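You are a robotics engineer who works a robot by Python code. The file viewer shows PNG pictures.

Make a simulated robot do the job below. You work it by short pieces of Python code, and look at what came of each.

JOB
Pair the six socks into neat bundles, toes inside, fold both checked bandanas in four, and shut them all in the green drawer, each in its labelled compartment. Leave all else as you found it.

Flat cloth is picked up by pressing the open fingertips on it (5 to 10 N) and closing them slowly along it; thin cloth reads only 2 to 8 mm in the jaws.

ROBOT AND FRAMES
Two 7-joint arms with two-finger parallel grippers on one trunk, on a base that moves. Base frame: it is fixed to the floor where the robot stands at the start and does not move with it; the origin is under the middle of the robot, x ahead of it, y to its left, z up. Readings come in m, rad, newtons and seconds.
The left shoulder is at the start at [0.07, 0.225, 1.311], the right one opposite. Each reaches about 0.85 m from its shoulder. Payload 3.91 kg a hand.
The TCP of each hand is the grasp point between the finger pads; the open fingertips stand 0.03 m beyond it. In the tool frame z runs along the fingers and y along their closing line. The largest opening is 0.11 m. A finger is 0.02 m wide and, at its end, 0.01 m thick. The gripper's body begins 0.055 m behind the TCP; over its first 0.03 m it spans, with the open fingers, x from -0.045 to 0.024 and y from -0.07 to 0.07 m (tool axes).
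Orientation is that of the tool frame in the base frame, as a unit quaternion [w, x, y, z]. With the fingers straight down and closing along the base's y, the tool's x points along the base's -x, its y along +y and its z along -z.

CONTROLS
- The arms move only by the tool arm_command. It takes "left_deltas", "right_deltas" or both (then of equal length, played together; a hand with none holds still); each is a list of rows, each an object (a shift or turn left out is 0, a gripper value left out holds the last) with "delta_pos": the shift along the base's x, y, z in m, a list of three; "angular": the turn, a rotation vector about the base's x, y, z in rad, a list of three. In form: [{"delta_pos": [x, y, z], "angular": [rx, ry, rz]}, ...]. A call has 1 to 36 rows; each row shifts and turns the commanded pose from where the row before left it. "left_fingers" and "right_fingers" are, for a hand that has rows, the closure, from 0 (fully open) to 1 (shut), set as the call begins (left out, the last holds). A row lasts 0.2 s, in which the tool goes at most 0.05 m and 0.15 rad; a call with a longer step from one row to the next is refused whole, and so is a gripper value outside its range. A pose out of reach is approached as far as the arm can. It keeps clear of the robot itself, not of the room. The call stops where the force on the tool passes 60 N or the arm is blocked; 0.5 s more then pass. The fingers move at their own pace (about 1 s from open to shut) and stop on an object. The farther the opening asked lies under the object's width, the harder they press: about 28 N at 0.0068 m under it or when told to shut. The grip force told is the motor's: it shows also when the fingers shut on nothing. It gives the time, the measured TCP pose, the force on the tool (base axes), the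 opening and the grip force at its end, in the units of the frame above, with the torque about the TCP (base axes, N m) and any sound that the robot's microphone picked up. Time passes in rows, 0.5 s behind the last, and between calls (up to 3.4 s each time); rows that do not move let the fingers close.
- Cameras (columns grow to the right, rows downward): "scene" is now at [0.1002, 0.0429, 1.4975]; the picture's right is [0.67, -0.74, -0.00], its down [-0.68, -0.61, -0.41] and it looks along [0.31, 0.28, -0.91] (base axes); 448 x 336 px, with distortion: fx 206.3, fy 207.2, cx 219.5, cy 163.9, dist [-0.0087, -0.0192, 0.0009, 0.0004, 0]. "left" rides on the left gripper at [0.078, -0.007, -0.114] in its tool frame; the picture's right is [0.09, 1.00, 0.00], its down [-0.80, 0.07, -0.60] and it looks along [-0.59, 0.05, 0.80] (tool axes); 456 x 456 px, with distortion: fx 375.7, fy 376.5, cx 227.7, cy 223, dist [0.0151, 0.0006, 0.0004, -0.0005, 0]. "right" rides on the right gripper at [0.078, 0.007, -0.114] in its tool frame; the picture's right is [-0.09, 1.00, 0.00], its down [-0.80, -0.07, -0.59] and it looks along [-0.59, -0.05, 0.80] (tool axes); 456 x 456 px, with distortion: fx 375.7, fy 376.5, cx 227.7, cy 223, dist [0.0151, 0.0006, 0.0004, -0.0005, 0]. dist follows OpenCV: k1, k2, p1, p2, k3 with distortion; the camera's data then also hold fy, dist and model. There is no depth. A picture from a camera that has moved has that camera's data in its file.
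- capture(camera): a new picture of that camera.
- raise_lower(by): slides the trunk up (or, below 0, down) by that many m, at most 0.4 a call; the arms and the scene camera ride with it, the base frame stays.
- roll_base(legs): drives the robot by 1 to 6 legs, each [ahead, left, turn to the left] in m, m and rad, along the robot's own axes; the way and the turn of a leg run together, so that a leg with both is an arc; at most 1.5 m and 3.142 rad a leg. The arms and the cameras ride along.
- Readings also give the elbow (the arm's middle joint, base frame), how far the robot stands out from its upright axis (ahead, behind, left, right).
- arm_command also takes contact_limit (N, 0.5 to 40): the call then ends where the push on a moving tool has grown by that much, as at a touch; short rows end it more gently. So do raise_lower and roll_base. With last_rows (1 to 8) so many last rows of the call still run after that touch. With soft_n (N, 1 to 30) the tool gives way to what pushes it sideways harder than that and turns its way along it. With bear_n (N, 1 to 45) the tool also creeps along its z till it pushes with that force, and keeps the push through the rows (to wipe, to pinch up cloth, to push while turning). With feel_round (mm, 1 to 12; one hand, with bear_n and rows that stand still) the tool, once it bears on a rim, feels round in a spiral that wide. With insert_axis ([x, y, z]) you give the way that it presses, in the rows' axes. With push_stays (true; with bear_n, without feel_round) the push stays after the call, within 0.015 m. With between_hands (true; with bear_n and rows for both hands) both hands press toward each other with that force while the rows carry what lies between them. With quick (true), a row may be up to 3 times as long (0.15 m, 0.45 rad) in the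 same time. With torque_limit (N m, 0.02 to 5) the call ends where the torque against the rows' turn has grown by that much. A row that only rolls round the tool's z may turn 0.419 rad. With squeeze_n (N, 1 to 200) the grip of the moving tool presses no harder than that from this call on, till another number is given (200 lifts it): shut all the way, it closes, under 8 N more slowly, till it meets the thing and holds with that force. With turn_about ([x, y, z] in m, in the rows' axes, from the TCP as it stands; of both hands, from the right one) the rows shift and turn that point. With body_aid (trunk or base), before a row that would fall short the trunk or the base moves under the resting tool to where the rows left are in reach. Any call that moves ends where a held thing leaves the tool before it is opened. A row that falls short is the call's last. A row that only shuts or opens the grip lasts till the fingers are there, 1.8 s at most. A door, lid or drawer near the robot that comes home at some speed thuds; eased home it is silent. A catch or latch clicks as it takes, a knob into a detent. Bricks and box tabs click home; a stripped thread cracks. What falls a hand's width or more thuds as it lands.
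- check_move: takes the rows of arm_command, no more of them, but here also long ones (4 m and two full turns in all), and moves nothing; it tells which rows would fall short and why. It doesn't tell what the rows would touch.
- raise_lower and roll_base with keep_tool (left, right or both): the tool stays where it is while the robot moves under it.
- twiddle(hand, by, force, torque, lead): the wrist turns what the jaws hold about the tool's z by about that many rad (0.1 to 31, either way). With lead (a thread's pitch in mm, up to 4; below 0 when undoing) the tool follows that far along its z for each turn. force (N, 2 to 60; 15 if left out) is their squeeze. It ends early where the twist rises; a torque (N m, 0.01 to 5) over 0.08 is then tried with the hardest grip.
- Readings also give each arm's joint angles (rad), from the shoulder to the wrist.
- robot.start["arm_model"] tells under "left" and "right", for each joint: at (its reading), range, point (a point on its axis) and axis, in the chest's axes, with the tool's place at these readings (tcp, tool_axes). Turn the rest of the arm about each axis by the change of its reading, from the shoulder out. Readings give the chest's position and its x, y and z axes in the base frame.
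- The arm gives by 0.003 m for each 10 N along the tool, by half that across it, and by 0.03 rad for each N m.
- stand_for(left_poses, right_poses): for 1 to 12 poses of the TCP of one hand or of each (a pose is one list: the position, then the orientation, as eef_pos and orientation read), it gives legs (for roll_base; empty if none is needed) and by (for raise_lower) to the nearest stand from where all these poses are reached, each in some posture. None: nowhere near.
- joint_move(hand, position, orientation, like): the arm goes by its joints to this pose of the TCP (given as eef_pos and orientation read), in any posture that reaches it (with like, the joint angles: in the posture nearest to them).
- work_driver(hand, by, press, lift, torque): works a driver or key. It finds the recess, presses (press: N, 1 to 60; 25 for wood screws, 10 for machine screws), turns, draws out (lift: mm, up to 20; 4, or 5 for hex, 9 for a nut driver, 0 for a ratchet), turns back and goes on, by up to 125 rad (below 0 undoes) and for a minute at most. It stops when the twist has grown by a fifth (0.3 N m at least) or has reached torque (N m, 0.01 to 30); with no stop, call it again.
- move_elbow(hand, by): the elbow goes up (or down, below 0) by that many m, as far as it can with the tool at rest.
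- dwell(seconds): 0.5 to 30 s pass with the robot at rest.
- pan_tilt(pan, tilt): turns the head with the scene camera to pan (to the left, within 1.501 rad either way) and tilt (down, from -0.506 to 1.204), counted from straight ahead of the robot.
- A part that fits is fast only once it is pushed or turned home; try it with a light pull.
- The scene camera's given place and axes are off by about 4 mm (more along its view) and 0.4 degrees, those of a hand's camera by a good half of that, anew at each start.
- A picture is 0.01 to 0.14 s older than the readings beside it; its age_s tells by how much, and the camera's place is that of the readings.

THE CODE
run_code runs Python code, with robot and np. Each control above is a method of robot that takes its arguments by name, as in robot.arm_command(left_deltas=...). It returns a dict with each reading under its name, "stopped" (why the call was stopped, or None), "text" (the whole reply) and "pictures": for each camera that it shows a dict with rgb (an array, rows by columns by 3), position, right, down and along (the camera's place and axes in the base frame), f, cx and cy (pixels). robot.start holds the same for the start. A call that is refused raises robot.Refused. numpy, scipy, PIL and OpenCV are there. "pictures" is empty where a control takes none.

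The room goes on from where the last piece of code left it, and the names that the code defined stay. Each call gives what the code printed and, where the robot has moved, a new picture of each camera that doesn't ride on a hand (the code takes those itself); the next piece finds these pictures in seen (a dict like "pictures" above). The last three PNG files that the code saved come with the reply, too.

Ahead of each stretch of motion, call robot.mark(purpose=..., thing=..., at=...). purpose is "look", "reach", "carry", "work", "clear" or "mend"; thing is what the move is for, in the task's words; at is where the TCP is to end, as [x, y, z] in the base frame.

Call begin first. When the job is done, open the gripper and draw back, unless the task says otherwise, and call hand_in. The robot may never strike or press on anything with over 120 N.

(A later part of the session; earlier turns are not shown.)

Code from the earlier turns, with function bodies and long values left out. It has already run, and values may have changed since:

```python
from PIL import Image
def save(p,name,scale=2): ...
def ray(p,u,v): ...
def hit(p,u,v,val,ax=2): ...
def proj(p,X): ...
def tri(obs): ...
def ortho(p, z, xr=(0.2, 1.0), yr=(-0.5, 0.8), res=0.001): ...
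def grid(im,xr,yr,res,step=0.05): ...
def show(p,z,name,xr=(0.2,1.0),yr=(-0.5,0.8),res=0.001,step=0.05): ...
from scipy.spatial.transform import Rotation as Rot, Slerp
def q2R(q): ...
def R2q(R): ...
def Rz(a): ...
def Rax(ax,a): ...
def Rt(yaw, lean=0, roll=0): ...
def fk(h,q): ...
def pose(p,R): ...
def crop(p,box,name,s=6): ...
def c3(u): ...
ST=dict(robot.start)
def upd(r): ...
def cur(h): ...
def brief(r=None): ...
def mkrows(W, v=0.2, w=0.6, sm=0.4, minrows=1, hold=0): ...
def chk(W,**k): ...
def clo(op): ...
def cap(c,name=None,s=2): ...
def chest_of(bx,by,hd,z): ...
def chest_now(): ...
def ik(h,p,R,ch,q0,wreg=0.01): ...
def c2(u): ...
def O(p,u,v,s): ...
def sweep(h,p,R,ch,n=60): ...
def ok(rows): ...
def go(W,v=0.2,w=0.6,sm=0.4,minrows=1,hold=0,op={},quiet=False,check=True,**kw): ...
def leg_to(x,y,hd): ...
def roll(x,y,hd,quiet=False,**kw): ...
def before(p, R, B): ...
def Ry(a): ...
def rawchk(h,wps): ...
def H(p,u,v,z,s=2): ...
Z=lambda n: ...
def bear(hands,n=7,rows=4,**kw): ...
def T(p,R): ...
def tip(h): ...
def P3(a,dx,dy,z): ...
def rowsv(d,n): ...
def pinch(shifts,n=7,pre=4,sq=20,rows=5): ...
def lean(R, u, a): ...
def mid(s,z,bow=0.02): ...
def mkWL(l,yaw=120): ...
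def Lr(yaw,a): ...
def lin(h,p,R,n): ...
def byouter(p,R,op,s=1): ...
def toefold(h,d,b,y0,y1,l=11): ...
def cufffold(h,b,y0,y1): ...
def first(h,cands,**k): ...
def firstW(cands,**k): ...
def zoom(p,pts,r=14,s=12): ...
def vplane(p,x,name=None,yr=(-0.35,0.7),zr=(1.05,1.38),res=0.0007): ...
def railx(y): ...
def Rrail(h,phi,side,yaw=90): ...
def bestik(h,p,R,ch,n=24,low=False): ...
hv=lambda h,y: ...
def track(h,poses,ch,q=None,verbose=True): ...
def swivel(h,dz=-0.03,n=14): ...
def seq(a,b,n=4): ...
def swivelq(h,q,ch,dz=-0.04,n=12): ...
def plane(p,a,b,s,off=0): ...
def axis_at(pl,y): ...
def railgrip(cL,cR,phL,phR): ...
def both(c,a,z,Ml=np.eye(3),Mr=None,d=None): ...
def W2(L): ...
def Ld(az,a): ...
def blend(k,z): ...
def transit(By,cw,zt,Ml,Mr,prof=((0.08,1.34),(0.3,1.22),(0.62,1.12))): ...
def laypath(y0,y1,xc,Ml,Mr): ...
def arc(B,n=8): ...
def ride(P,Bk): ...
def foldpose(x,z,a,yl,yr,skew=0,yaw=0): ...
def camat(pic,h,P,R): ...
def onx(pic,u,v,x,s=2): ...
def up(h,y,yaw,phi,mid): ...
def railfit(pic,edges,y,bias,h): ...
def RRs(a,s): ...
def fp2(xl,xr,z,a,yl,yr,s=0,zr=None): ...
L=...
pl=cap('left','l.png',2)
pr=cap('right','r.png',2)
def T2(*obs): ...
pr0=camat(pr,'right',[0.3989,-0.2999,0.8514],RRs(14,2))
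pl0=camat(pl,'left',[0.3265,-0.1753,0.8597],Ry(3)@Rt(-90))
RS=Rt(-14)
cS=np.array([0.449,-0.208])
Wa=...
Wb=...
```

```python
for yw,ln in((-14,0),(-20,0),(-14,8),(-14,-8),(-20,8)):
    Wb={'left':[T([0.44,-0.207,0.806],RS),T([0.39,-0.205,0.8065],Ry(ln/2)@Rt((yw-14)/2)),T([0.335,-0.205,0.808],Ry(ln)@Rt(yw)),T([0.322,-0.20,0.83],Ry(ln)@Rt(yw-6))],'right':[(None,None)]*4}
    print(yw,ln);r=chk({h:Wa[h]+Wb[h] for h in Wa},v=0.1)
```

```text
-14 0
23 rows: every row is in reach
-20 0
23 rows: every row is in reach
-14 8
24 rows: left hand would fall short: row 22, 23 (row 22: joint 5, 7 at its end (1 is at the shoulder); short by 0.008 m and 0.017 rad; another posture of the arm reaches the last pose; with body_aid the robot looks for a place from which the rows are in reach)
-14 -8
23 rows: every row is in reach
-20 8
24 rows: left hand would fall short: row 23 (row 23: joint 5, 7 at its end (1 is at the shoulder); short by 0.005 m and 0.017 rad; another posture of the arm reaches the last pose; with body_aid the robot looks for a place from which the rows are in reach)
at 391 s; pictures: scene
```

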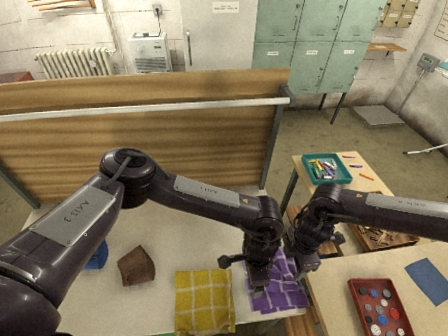

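```python
Wa={'left':[T([0.44,-0.185,0.86],Rt(-48)),T([*cS,0.84],RS),T([*cS,0.8075],RS)],
    'right':[T([0.54,-0.31,0.885],Rt(140)),T([0.575,-0.30,0.875],Rt(180)),T([0.575,-0.30,0.875],Rt(180))]}
Wb={'left':[T([0.44,-0.207,0.806],RS),T([0.39,-0.205,0.8065],RS),T([0.335,-0.205,0.808],RS),T([0.322,-0.20,0.835],Rt(-20))],'right':[(None,None)]*4}
robot.mark(purpose='mend',thing='purple bandana, turned-back hem',at=[0.322,-0.20,0.865])
r=go({h:Wa[h]+Wb[h] for h in Wa},v=[0.13,0.1,0.05,0.03,0.045,0.055,0.08],op={'left':0.06,'right':0.036})
p=cap('scene');pl=cap('left','l.png',2);pr=cap('right','r.png',2)
def br(*ns,g=1.5):
    for n in ns:
        im=np.array(Image.open(n)).astype(float);Image.fromarray(np.clip((im-10)*g,0,255).astype(np.uint8)).save(n)
br('l.png','r.png')
```

```text
> left joints allow a turn about the tool's z of: [4.189, 0.0]
  > right joints allow a turn about the tool's z of: [4.189, -2.269]
left [ 0.3232 -0.2003  0.8628] z [-0. -0. -1.] y [ 0.35  0.94 -0.  ] F [ 1.1  0.7 -1.2] open 0.0585 gf 0.1 q [ 0.88 -0.09 -1.64  1.45 -1.47 -0.69  3.02] elb [0.433, 0.067, 1.145]
right [ 0.5747 -0.3002  0.9046] z [-0.01  0.   -1.  ] y [-0. -1. -0.] F [-1.4 -0.7  0.2] open 0.0361 gf 0.1 q [ 1.6   0.31 -2.23  1.31 -0.94  0.18 -0.8 ] elb [0.361, -0.412, 1.332]
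base [0.0969, -0.0211, -0.279] chest [0.1033, -0.0249, 1.3358] out [0.64, 0.26, 0.28, 0.38] t 397.9
at 398 s; pictures: scene, l.png, r.png
```

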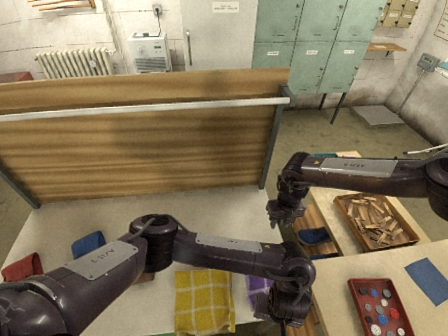

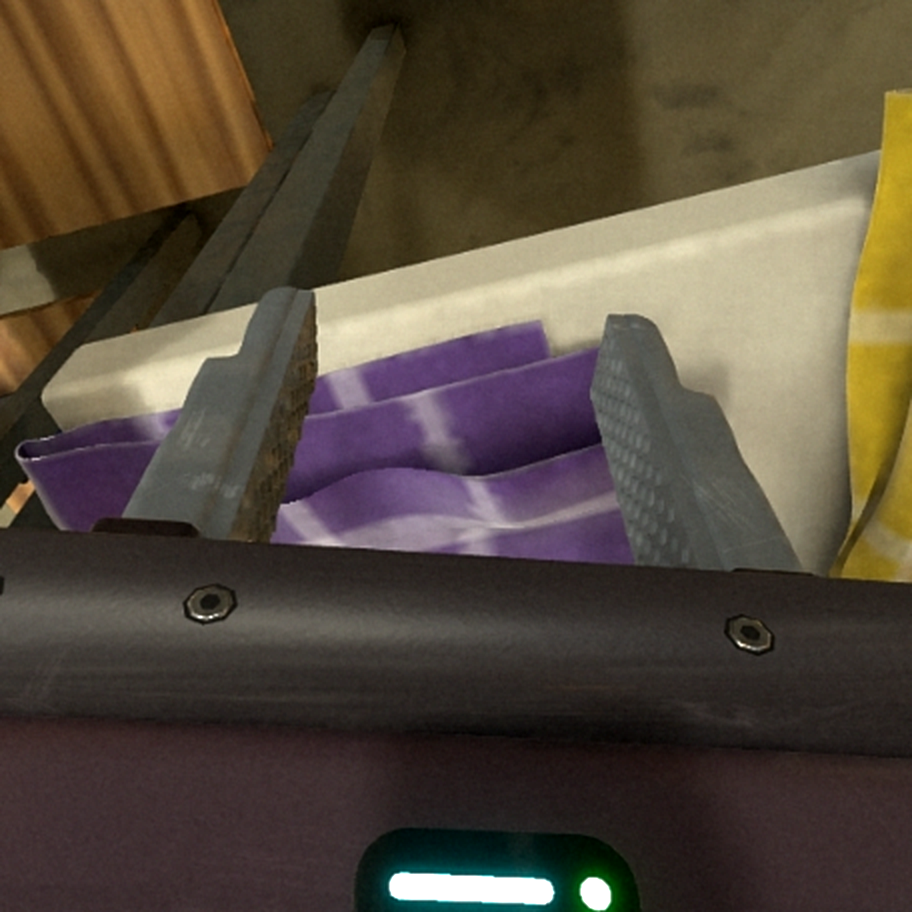

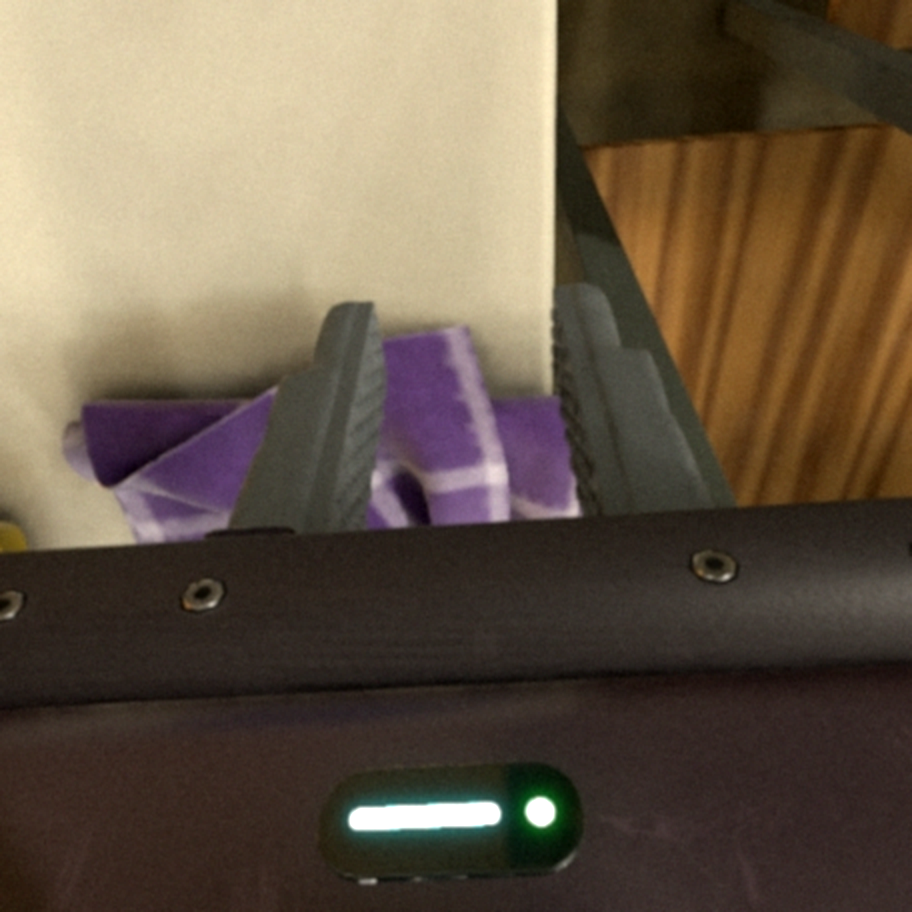

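```python
robot.mark(purpose='mend',thing='purple bandana, turned-back hem',at=[0.43,-0.185,0.87])
W={'left':[T([0.35,-0.195,0.853],Rt(-45)),T([0.41,-0.185,0.853],Rt(-90)),T([0.43,-0.183,0.845],Rt(-100))]}
r=go(W,v=0.12,op={'left':0.03})
p=cap('scene');pl=cap('left','l.png',2);br('l.png')
show(pl,0.806,'tl.png',xr=(0.31,0.55),yr=(-0.30,-0.12),res=0.00025,step=0.02);br('tl.png')
```

```text
> left joints allow a turn about the tool's z of: [2.618, -1.571]
left [ 0.4288 -0.1827  0.8767] z [ 0.  0. -1.] y [ 0.99 -0.17 -0.  ] F [ 1.   0.4 -1.9] open 0.0312 gf 0.0 q [ 1.36 -0.04 -2.01  1.48 -1.13 -0.18  1.64] elb [0.498, 0.066, 1.266]
right [ 0.5747 -0.2998  0.9046] z [-0.01  0.   -1.  ] y [-0. -1. -0.] F [-0.7 -0.8  0.8] open 0.0361 gf 0.0 q [ 1.6   0.31 -2.23  1.31 -0.94  0.18 -0.8 ] elb [0.361, -0.412, 1.333]
base [0.0969, -0.0211, -0.279] chest [0.1039, -0.0247, 1.3371] out [0.64, 0.26, 0.28, 0.38] t 401.1
at 401 s; pictures: scene, l.png, tl.png
```

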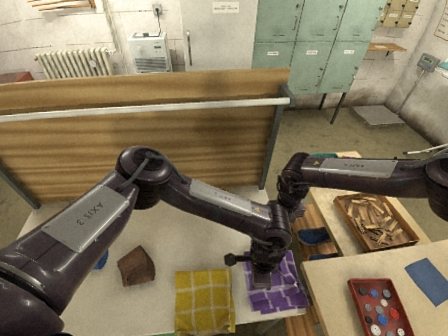

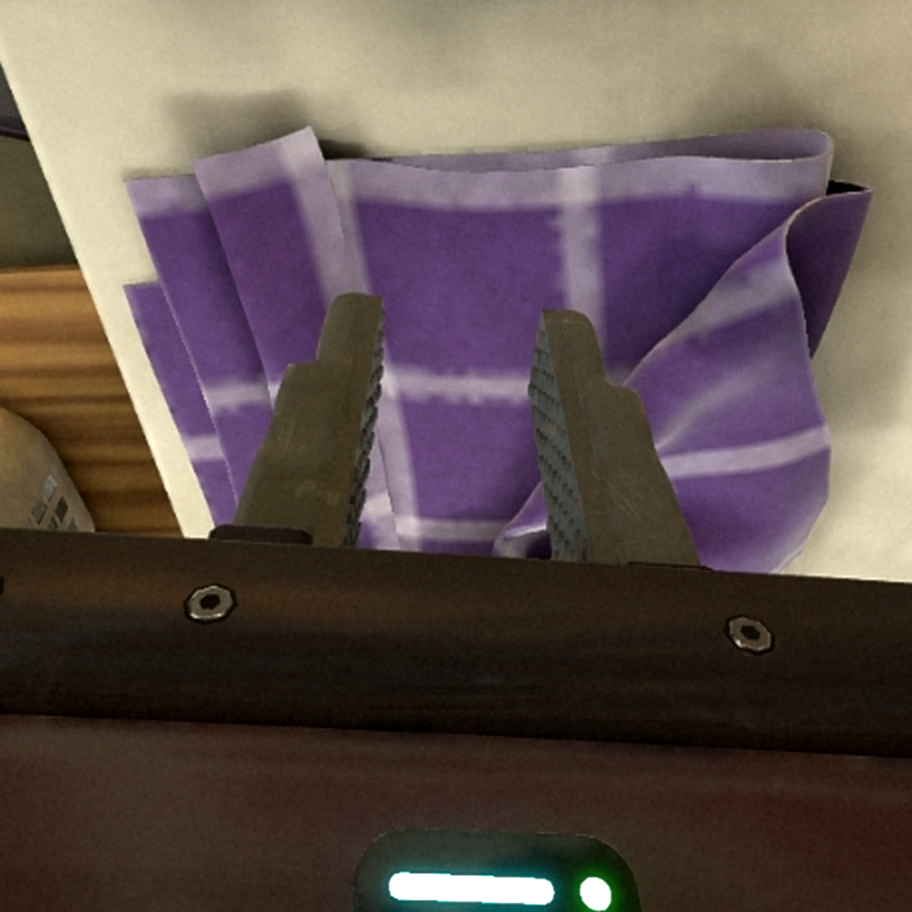

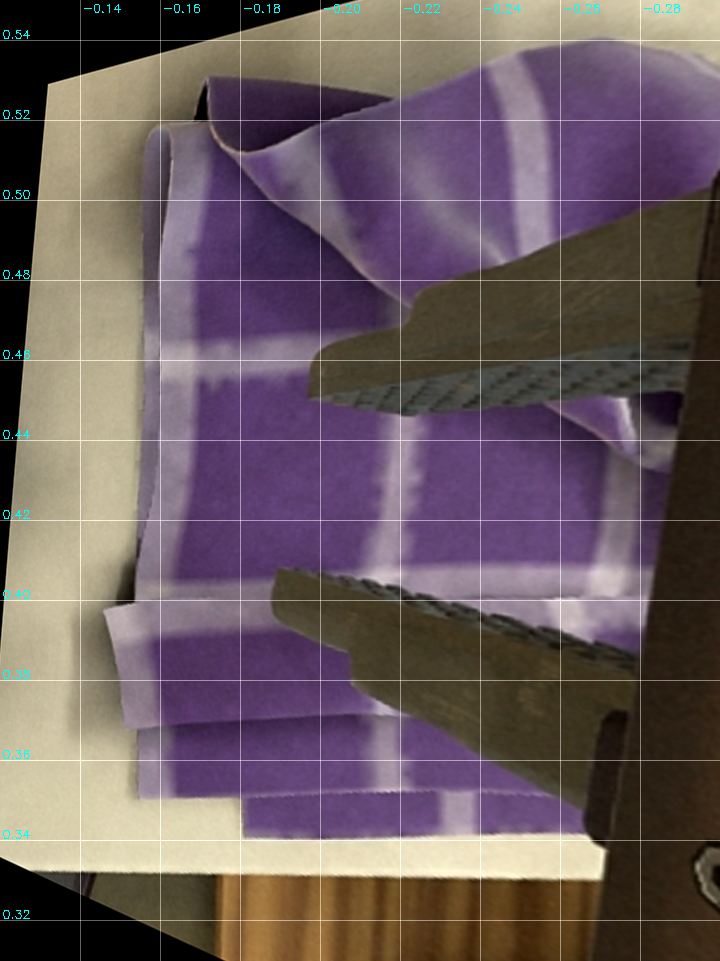

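```python
RS=Rt(-90)
r=go({'left':[T([0.409,-0.208,0.825],RS),T([0.4055,-0.21,0.807],RS)]},v=[0.08,0.04],op={'left':0.013},quiet=True)
r=bear(['left'],n=3,rows=3)
r=upd(robot.arm_command(left_deltas=Z(1)+rowsv([-0.025,0],3)+Z(2),left_fingers=clo(0.063),bear_n=3));brief(r)
pl=cap('left','l0.png',2);br('l0.png')
```

```text
> left joints allow a turn about the tool's z of: [1.745, -1.92]
left [ 0.4053 -0.2091  0.8329] z [-0.   -0.01 -1.  ] y [ 1. -0. -0.] F [ 2.1 -0.2  2.1] open 0.013 gf 0.0 q [ 1.22 -0.15 -2.02  1.3  -1.09 -0.23  1.75] elb [0.473, 0.04, 1.229]
right [ 0.5746 -0.3     0.9048] z [-0.  0. -1.] y [-0. -1. -0.] F [-0.4 -0.9  0.8] open 0.0361 gf 0.2 q [ 1.6   0.31 -2.23  1.31 -0.94  0.18 -0.8 ] elb [0.361, -0.412, 1.333]
base [0.0969, -0.0211, -0.279] chest [0.1035, -0.0248, 1.3372] out [0.64, 0.26, 0.29, 0.38] t 403.7
  > left joints allow a turn about the tool's z of: [1.571, -1.92]
left [ 0.3814 -0.2098  0.8327] z [-0. -0. -1.] y [ 1. -0. -0.] F [3.4 0.  2.3] open 0.0627 gf 0.1 q [ 1.2  -0.17 -2.02  1.33 -1.11 -0.27  1.8 ] elb [0.468, 0.036, 1.223]
right [ 0.5748 -0.3     0.9046] z [-0.01  0.   -1.  ] y [-0. -1. -0.] F [-0.4 -0.9  0.7] open 0.0361 gf 0.1 q [ 1.6   0.31 -2.23  1.31 -0.94  0.18 -0.8 ] elb [0.361, -0.412, 1.333]
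base [0.0969, -0.0211, -0.279] chest [0.1036, -0.0247, 1.3371] out [0.64, 0.26, 0.29, 0.38] t 405.6
at 406 s; pictures: scene, l0.png
```

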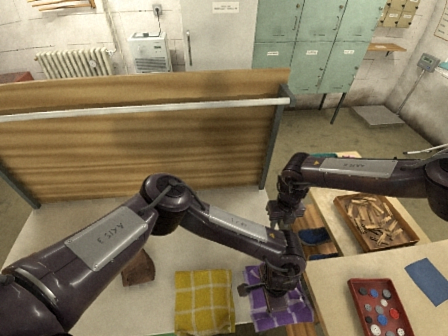

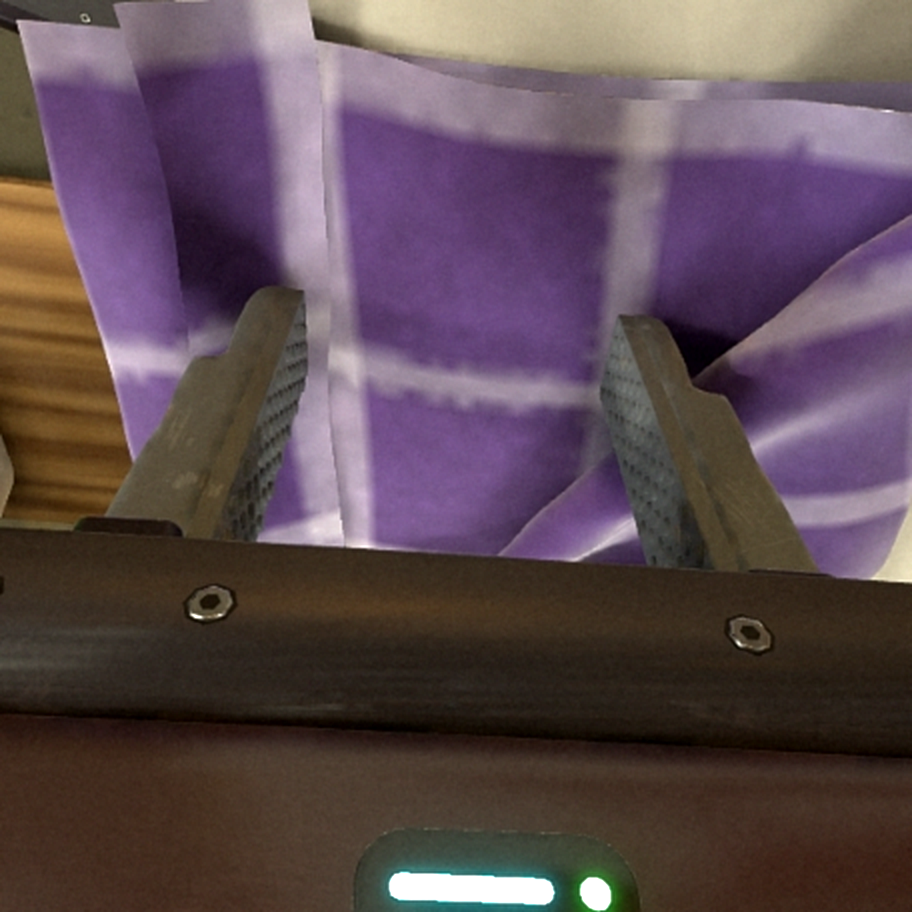

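```python
print([k for k in ST if 'torque' in k],ST.get('left_ft_torque'))
rot=[{'delta_pos':[0,0,0.0003],'angular':[0,np.radians(0.75),0]}]*2
print((Rot.from_rotvec([0,np.radians(1.5),0]).as_matrix()@cur('left')[1])[:,1])
r=upd(robot.arm_command(left_deltas=rot+Z(2),bear_n=3));brief(r);print(ST.get('left_ft_torque'))
```

```text
['left_torque', 'right_torque'] None
[ 0.9996 -0.     -0.0276]
  > left joints allow a turn about the tool's z of: [1.745, -1.745]
left [ 0.3811 -0.2103  0.8327] z [-0.02 -0.   -1.  ] y [ 1.    0.   -0.02] F [3.3 0.7 3. ] open 0.0629 gf 0.6 q [ 1.2  -0.17 -2.01  1.32 -1.11 -0.26  1.79] elb [0.468, 0.036, 1.222]
right [ 0.5747 -0.2999  0.9047] z [-0.  0. -1.] y [-0. -1. -0.] F [-0.4 -0.8  0.8] open 0.0361 gf 0.1 q [ 1.6   0.31 -2.23  1.31 -0.94  0.18 -0.8 ] elb [0.362, -0.412, 1.333]
base [0.0969, -0.0211, -0.279] chest [0.1033, -0.0245, 1.3371] out [0.64, 0.26, 0.29, 0.38] t 407.0
None
at 407 s; pictures: scene
```

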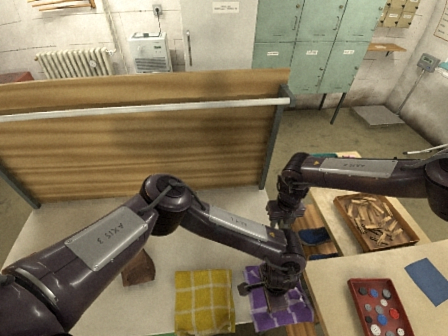

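```python
print(ST['left_torque'],ST['left_ft_force'])
r=upd(robot.arm_command(left_deltas=Z(1)+rowsv([0.022,0],3)+Z(2),left_fingers=clo(0.107),bear_n=4));brief(r);print(ST['left_torque'])
pl=cap('left','l0.png',2);br('l0.png')
```

```text
[0.16, 0.08, 0.11] [3.3, 0.7, 3.0]
  > left joints allow a turn about the tool's z of: [1.92, -1.92]
left [ 0.4018 -0.2103  0.8329] z [-0.01 -0.   -1.  ] y [ 1.   -0.   -0.01] F [-0.7  0.1  3.6] open 0.1066 gf 0.2 q [ 1.21 -0.15 -2.01  1.28 -1.1  -0.23  1.74] elb [0.471, 0.039, 1.225]
right [ 0.5751 -0.2998  0.9041] z [-0.01  0.   -1.  ] y [-0. -1. -0.] F [-0.6 -0.4  0.5] open 0.0361 gf 0.2 q [ 1.6   0.31 -2.23  1.3  -0.94  0.18 -0.8 ] elb [0.362, -0.411, 1.332]
base [0.0969, -0.0211, -0.279] chest [0.1031, -0.0247, 1.3371] out [0.64, 0.26, 0.29, 0.38] t 409.2
[0.1, -0.17, -0.05]
at 409 s; pictures: scene, l0.png
```

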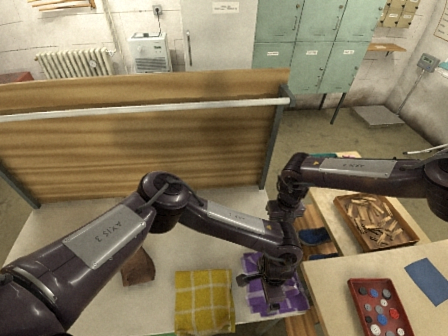

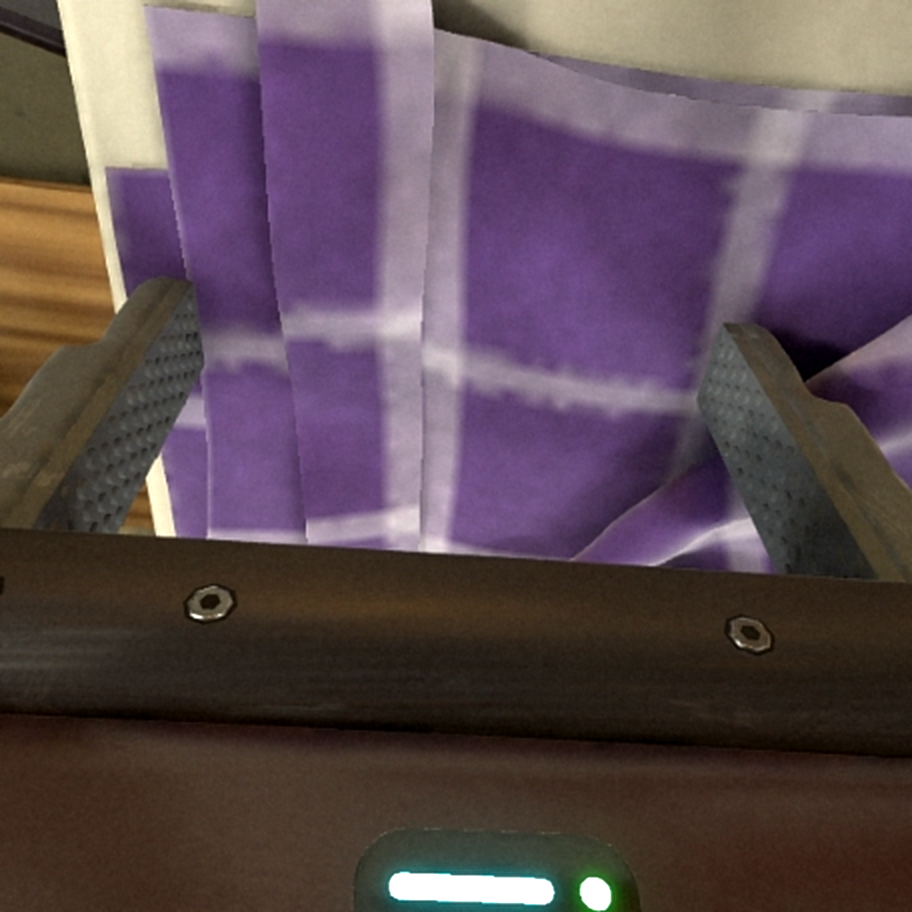

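```python
rows=[{'delta_pos':[dx,0,0],'angular':[0,np.radians(a),0]} for dx,a in((-0.003,2),(-0.007,3),(-0.009,3),(-0.010,3),(-0.010,2),(-0.009,1),(-0.008,0),(-0.005,0),(-0.002,0))]+Z(2)
print(robot.check_move(left_deltas=rows)['text'])
robot.mark(purpose='mend',thing='purple bandana, turned-back hem',at=[0.345,-0.21,0.845])
r=upd(robot.arm_command(left_deltas=rows,bear_n=4,turn_about=[0.058,0,-0.03]));brief(r)
p=cap('scene','sc.png',2);pl=cap('left','l0.png',2);br('l0.png')
```

```text
every row is in reach
  > left joints allow a turn about the tool's z of: [2.618, -1.571]
left [ 0.3499 -0.21    0.8473] z [-0.25 -0.01 -0.97] y [ 0.97  0.   -0.25] F [ 3.6 -0.8  2.8] open 0.1069 gf 0.0 q [ 1.16 -0.11 -1.92  1.32 -1.13 -0.07  1.71] elb [0.472, 0.052, 1.213]
right [ 0.5753 -0.2999  0.9043] z [-0.  0. -1.] y [-0. -1. -0.] F [-0.7 -0.3  0.7] open 0.0361 gf 0.0 q [ 1.6   0.31 -2.23  1.31 -0.94  0.18 -0.8 ] elb [0.362, -0.411, 1.333]
base [0.0969, -0.0211, -0.279] chest [0.1035, -0.0246, 1.3371] out [0.64, 0.26, 0.28, 0.38] t 411.6
at 412 s; pictures: scene, sc.png, l0.png
```

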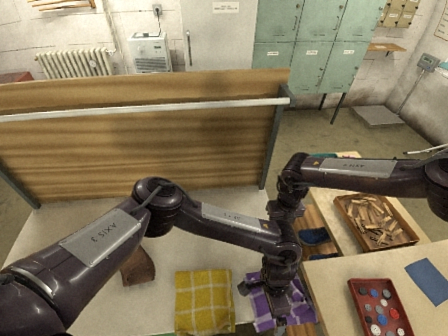

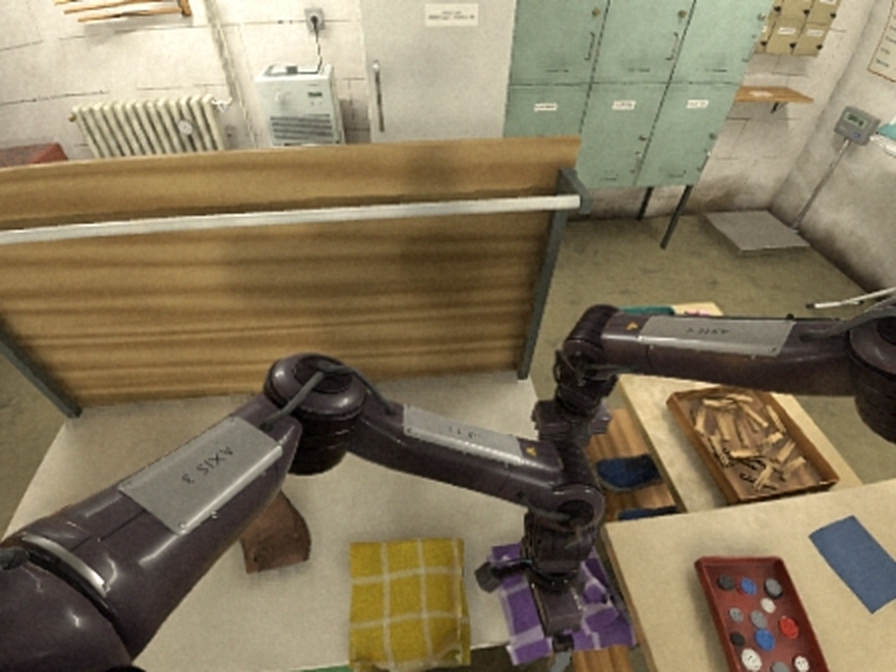

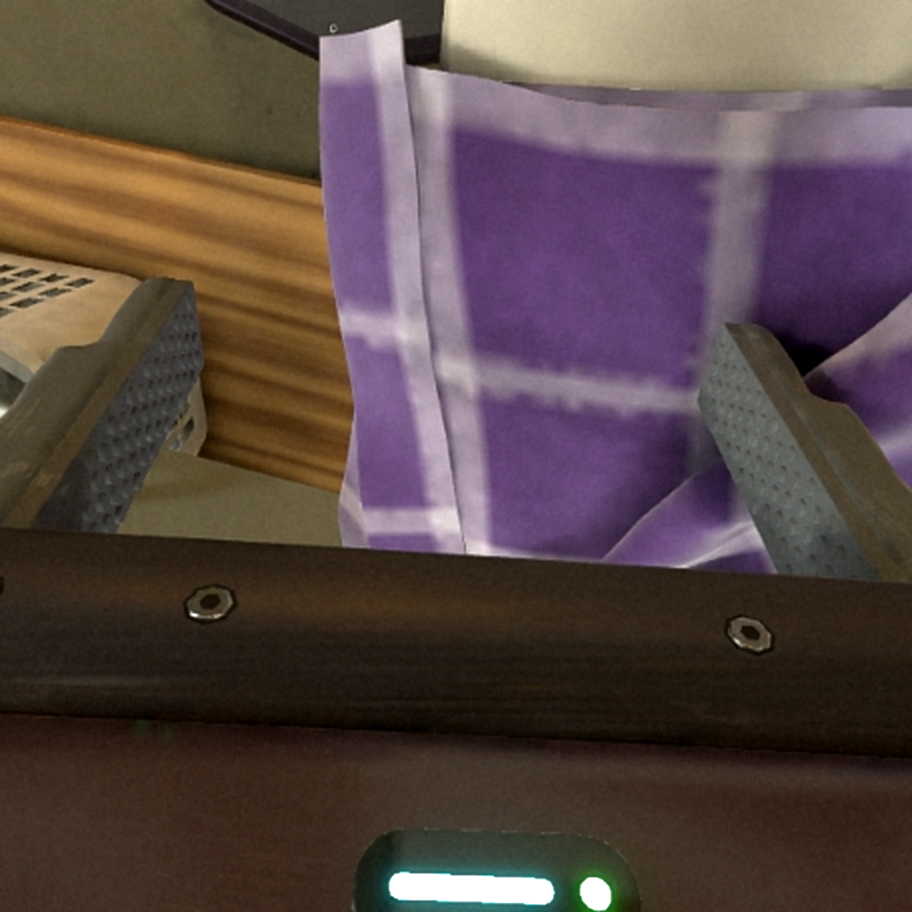

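```python
r=upd(robot.arm_command(left_deltas=rowsv([-0.028,0],4)+Z(2),bear_n=4));brief(r)
p=cap('scene');pl=cap('left','l0.png',2);br('l0.png');crop(p,(225,255,335,336),'c.png',8);br('c.png')
```

```text
> left joints allow a turn about the tool's z of: [2.443, -1.396]
left [ 0.3211 -0.2095  0.8475] z [-0.26 -0.01 -0.97] y [ 0.97  0.   -0.26] F [3.  1.1 6.6] open 0.1066 gf 0.0 q [ 1.13 -0.12 -1.92  1.37 -1.14 -0.12  1.76] elb [0.466, 0.049, 1.206]
right [ 0.5752 -0.2998  0.9045] z [-0.  0. -1.] y [-0. -1. -0.] F [-0.8 -0.4  0.7] open 0.0361 gf 0.1 q [ 1.6   0.31 -2.23  1.31 -0.94  0.18 -0.8 ] elb [0.362, -0.411, 1.333]
base [0.0969, -0.0211, -0.279] chest [0.1033, -0.0245, 1.3372] out [0.64, 0.26, 0.28, 0.38] t 413.4
at 414 s; pictures: scene, l0.png, c.png
```

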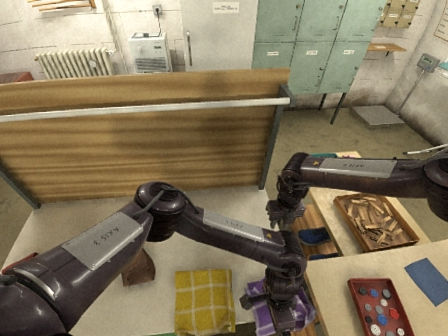

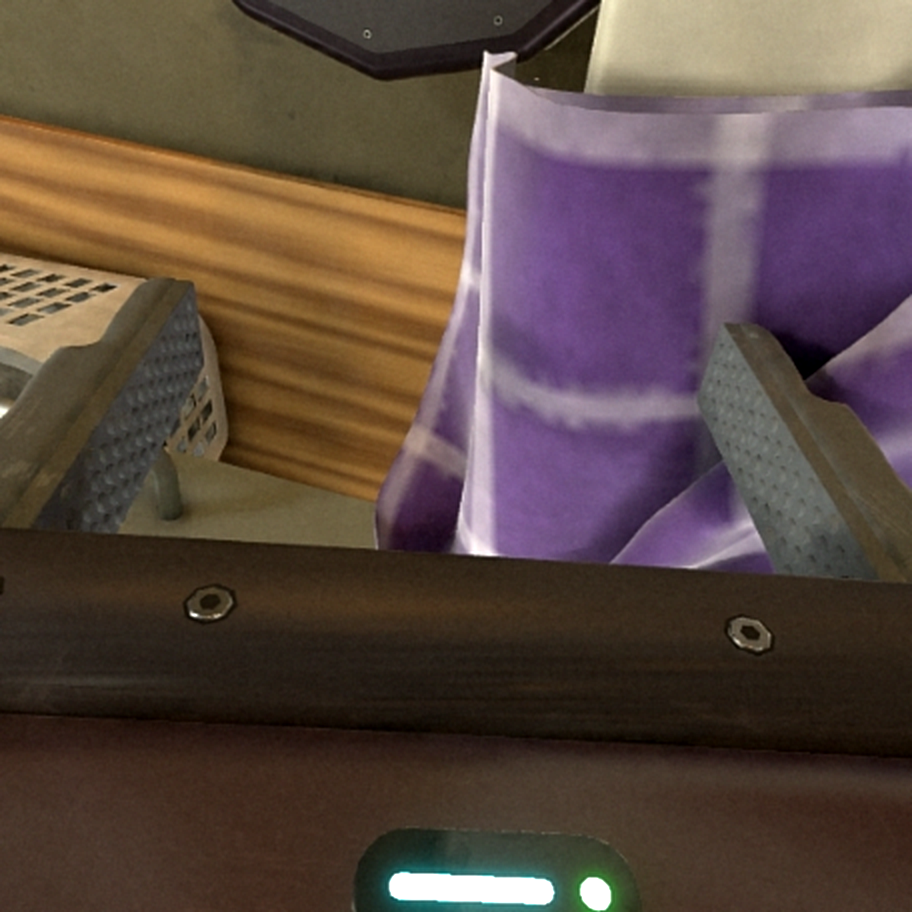

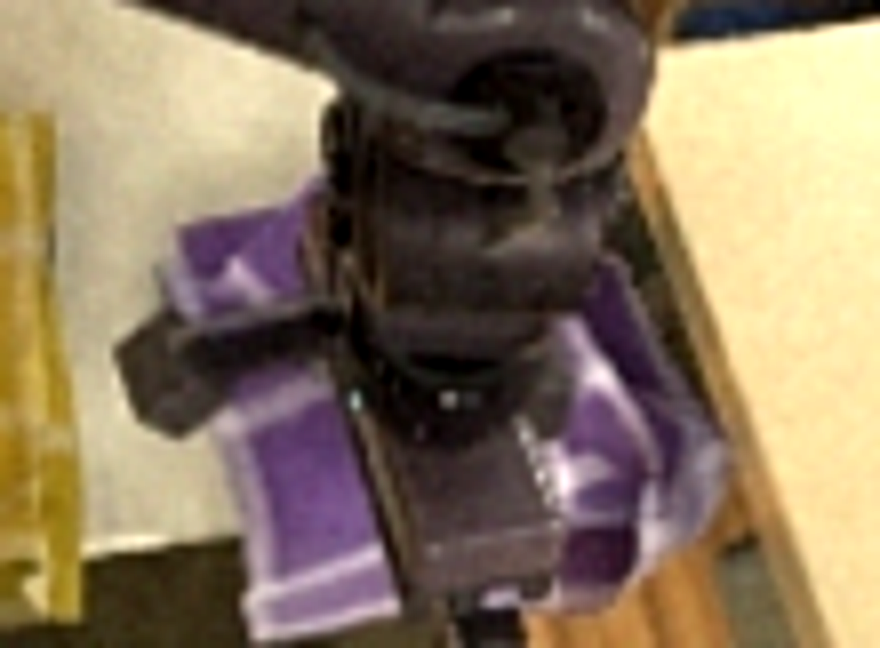

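```python
def S(u,v): return (225+(u+.5)/8-.5,255+(v+.5)/8-.5)
print('hem corner',tri([(p,*S(250,634)),(pl,484/2-.25,53/2-.25)]))
print('stripe5 side',tri([(p,*S(248,598)),(pl,493/2-.25,75/2-.25)]))
for uv in((482,385),(470,285),(490,385),(590,90),(700,400)):
    o,d=ray(pl,uv[0]/2,uv[1]/2);print(uv,[(o+d*(z-o[2])/d[2]).round(4) for z in(0.80,0.785,0.77,0.755)])
P,R=cur('left');print('far tip',P+R@np.array([0,0.0533,0.03]),'near tip',P+R@np.array([0,-0.0533,0.03]))
crop(pl,(170,10,330,280),'c.png',4);br('c.png')
```

```text
hem corner (array([ 0.2954, -0.1682,  0.7369]), [0.0009439718141747993, 0.0009439718141747464])
stripe5 side (array([ 0.3041, -0.1669,  0.7651]), [1.20077806020745e-05, 1.2007780602082368e-05])
(482, 385) [array([ 0.317 , -0.2305,  0.8   ]), array([ 0.3146, -0.24  ,  0.785 ]), array([ 0.3121, -0.2494,  0.77  ]), array([ 0.3097, -0.2589,  0.755 ])]
(470, 285) [array([ 0.3112, -0.2047,  0.8   ]), array([ 0.3082, -0.2117,  0.785 ]), array([ 0.3052, -0.2187,  0.77  ]), array([ 0.3022, -0.2257,  0.755 ])]
(490, 385) [array([ 0.319, -0.23 ,  0.8  ]), array([ 0.3167, -0.2394,  0.785 ]), array([ 0.3145, -0.2488,  0.77  ]), array([ 0.3123, -0.2582,  0.755 ])]
(590, 90) [array([ 0.3303, -0.1605,  0.8   ]), array([ 0.3292, -0.1633,  0.785 ]), array([ 0.328 , -0.1661,  0.77  ]), array([ 0.3268, -0.169 ,  0.755 ])]
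(700, 400) [array([ 0.3684, -0.2218,  0.8   ]), array([ 0.3709, -0.2305,  0.785 ]), array([ 0.3733, -0.2391,  0.77  ]), array([ 0.3757, -0.2477,  0.755 ])]
far tip [ 0.3649 -0.2096  0.8048] near tip [ 0.2619 -0.2098  0.8323]
at 414 s; pictures: c.png
```

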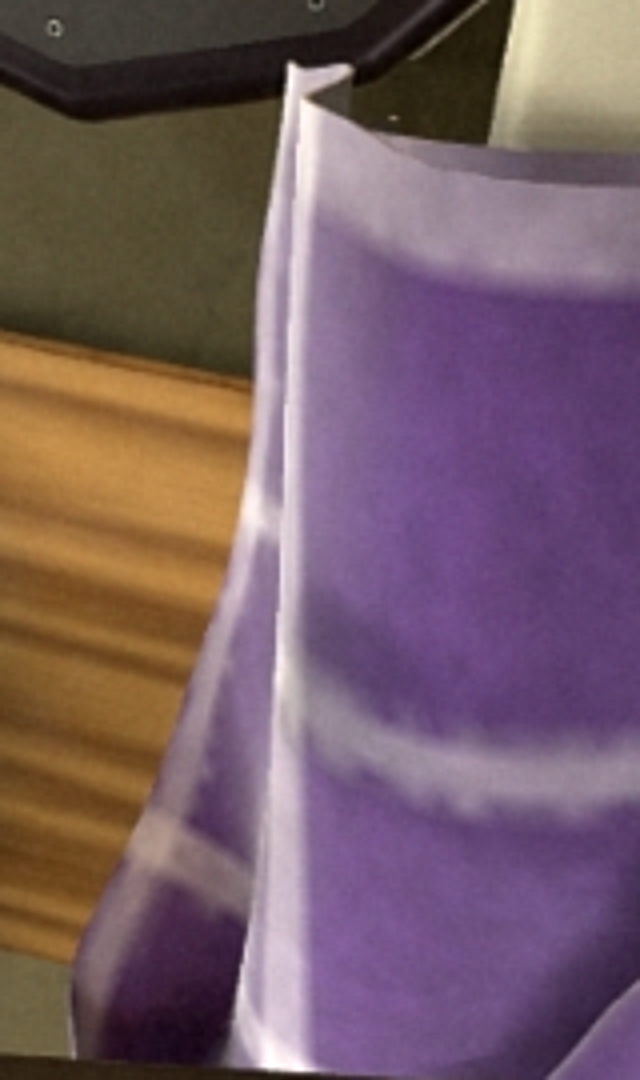

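```python
pts=[(484,53),(470,280),(412,437)]
for z in(0.79,0.775,0.76,0.745,0.73):
    X=np.array([H(pl,*uv,z) for uv in pts]);print(z,X[:,:2].round(3).tolist(),np.linalg.norm(np.diff(X,axis=0),axis=1).round(4))
print([H(pl,*uv,0.796).round(3) for uv in((493,75),(487,372),(468,545))])
for X in([0.30,-0.16,0.79],[0.30,-0.16,0.74],[0.312,-0.16,0.795]):
    uv=proj(p,np.array([X]))[0];print(X,((uv-[225,255]+.5)*8-.5).round())
```

```text
0.79 [[0.307, -0.158], [0.309, -0.208], [0.297, -0.259]] [0.0495 0.0523]
0.775 [[0.304, -0.161], [0.306, -0.215], [0.293, -0.27]] [0.0539 0.057 ]
0.76 [[0.3, -0.163], [0.303, -0.222], [0.289, -0.282]] [0.0583 0.0617]
0.745 [[0.297, -0.166], [0.3, -0.229], [0.285, -0.293]] [0.0627 0.0663]
0.73 [[0.294, -0.168], [0.297, -0.235], [0.281, -0.305]] [0.0672 0.071 ]
[array([ 0.31 , -0.161,  0.796]), array([ 0.317, -0.229,  0.796]), array([ 0.318, -0.289,  0.796])]
[0.3, -0.16, 0.79] [241. 606.]
[0.3, -0.16, 0.74] [225. 623.]
[0.312, -0.16, 0.795] [235. 564.]
at 414 s; pictures: none, as the robot has not moved
```

```python
rows=[{'delta_pos':[dx,0,0]} for dx in(0.003,0.007,0.01,0.011,0.011,0.011,0.011,0.011,0.01,0.008,0.004)]+Z(1)
robot.mark(purpose='mend',thing='purple bandana, back onto the table',at=[0.418,-0.21,0.847])
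r=upd(robot.arm_command(left_deltas=rows,bear_n=4));brief(r)
p=cap('scene');pl=cap('left','l0.png',2);br('l0.png');pr=cap('right','r.png',2);crop(p,(225,235,335,336),'c.png',8);br('c.png')
```

```text
> left joints allow a turn about the tool's z of: [5.061, -1.745]
left [ 0.4157 -0.2109  0.8468] z [-0.25 -0.01 -0.97] y [ 0.97 -0.   -0.25] F [-2.3  0.2  9.5] open 0.1058 gf 0.1 q [ 1.2  -0.1  -1.9   1.16 -1.15  0.02  1.55] elb [0.477, 0.054, 1.222]
right [ 0.5749 -0.2998  0.9043] z [-0.  0. -1.] y [-0. -1. -0.] F [-0.8 -0.3  0.6] open 0.0361 gf 0.0 q [ 1.6   0.31 -2.23  1.3  -0.94  0.18 -0.8 ] elb [0.362, -0.411, 1.332]
base [0.0969, -0.0211, -0.279] chest [0.1024, -0.0244, 1.3371] out [0.64, 0.26, 0.28, 0.38] t 416.6
at 417 s; pictures: scene, l0.png, r.png, c.png
```

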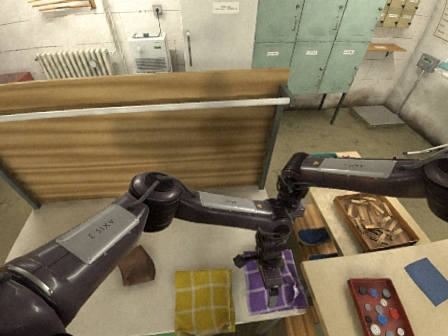

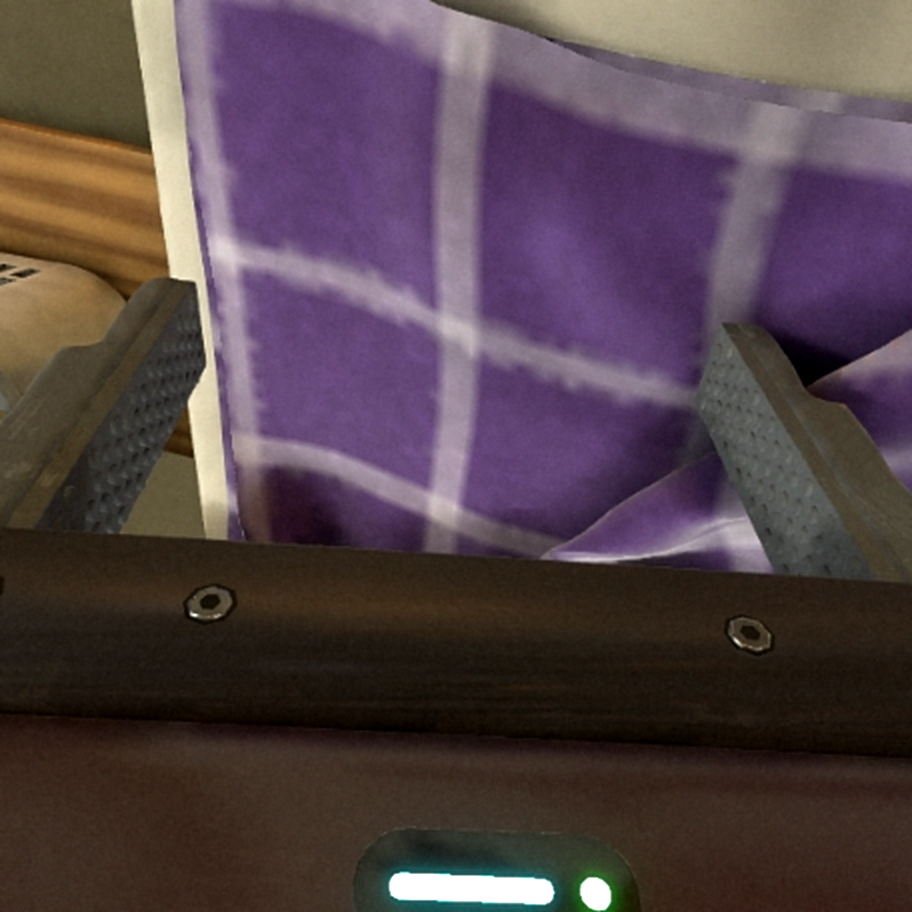

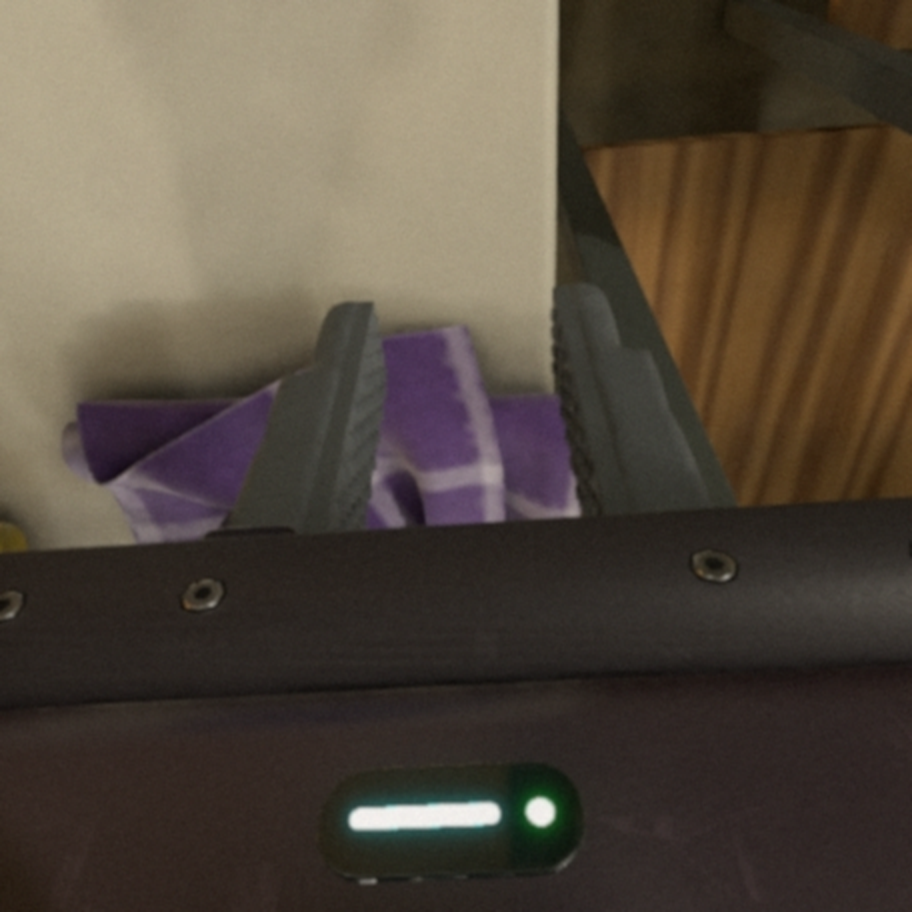

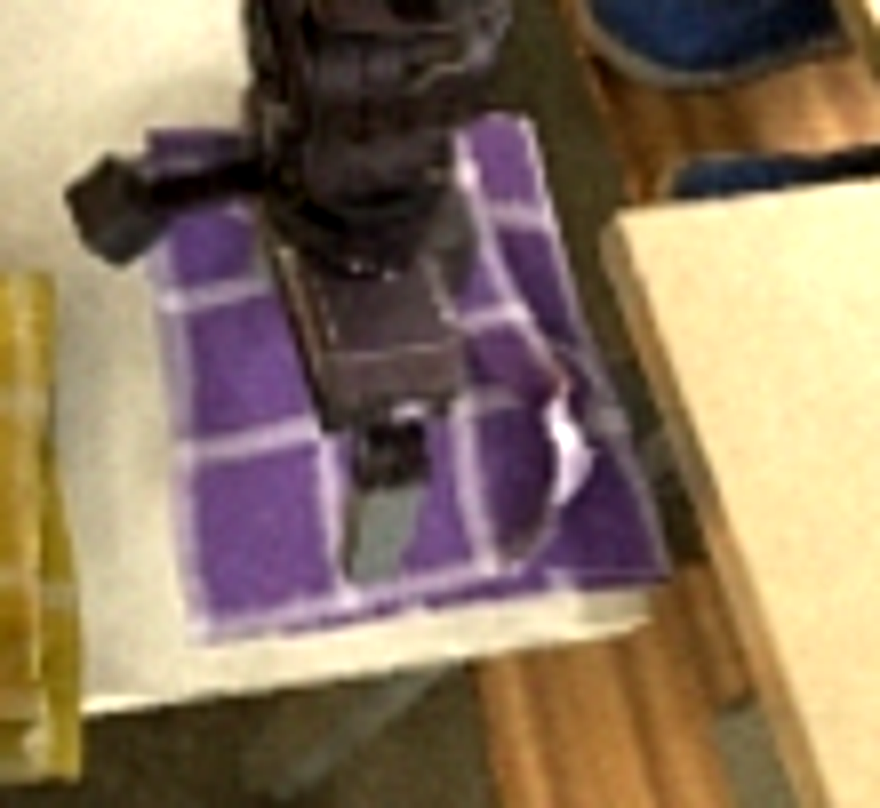

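```python
print([H(pr,*uv,0.806).round(4) for uv in((466,327),(385,338),(270,385),(80,403),(240,400),(500,397),(555,397))])
tl=tip('left')
W={'left':[T(tl+[0.002,0,0.03],Ry(-12)@Rt(-90)),T([0.41,-0.12,0.92],Ry(-3)@Rt(-90)),T([0.40,0.02,0.95],Rt(-90))],
   'right':[(None,None),T([0.555,-0.29,0.862],Rt(180)),T([0.527,-0.279,0.84],Rt(180))]}
robot.mark(purpose='reach',thing='purple bandana, outer corner',at=[0.525,-0.279,0.87])
r=go(W,v=[0.08,0.18,0.18],op={'right':0.034})
p=cap('scene');pr=cap('right','r.png',2);br('r.png');crop(p,(225,235,335,336),'c.png',8);br('c.png')
show(pr,0.806,'tr.png',xr=(0.44,0.58),yr=(-0.35,-0.2),res=0.0002,step=0.01);br('tr.png')
```

```text
[array([ 0.5417, -0.2997,  0.806 ]), array([ 0.5401, -0.2737,  0.806 ]), array([ 0.5261, -0.2332,  0.806 ]), array([ 0.5248, -0.1681,  0.806 ]), array([ 0.5212, -0.2218,  0.806 ]), array([ 0.5146, -0.3089,  0.806 ]), array([ 0.5129, -0.3273,  0.806 ])]
  > left joints allow a turn about the tool's z of: [5.061, -1.047]
  > right joints allow a turn about the tool's z of: [4.189, -2.443]
left [0.4024 0.0213 0.9768] z [-0.01 -0.   -1.  ] y [ 1.    0.01 -0.01] F [ 1.3 -0.5 -0.7] open 0.1069 gf 0.1 q [ 1.59  0.66 -2.    2.33 -1.25 -0.26  1.91] elb [0.513, 0.27, 1.332]
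right [ 0.5266 -0.2794  0.8702] z [ 0.  0. -1.] y [-0. -1. -0.] F [0.7 0.3 0.9] open 0.033 gf 0.1 q [ 1.54  0.37 -2.24  1.47 -0.89  0.03 -0.72] elb [0.352, -0.426, 1.315]
base [0.0969, -0.0211, -0.279] chest [0.1036, -0.0232, 1.3355] out [0.58, 0.26, 0.47, 0.4] t 420.0
at 420 s; pictures: scene, r.png, c.png, tr.png
```

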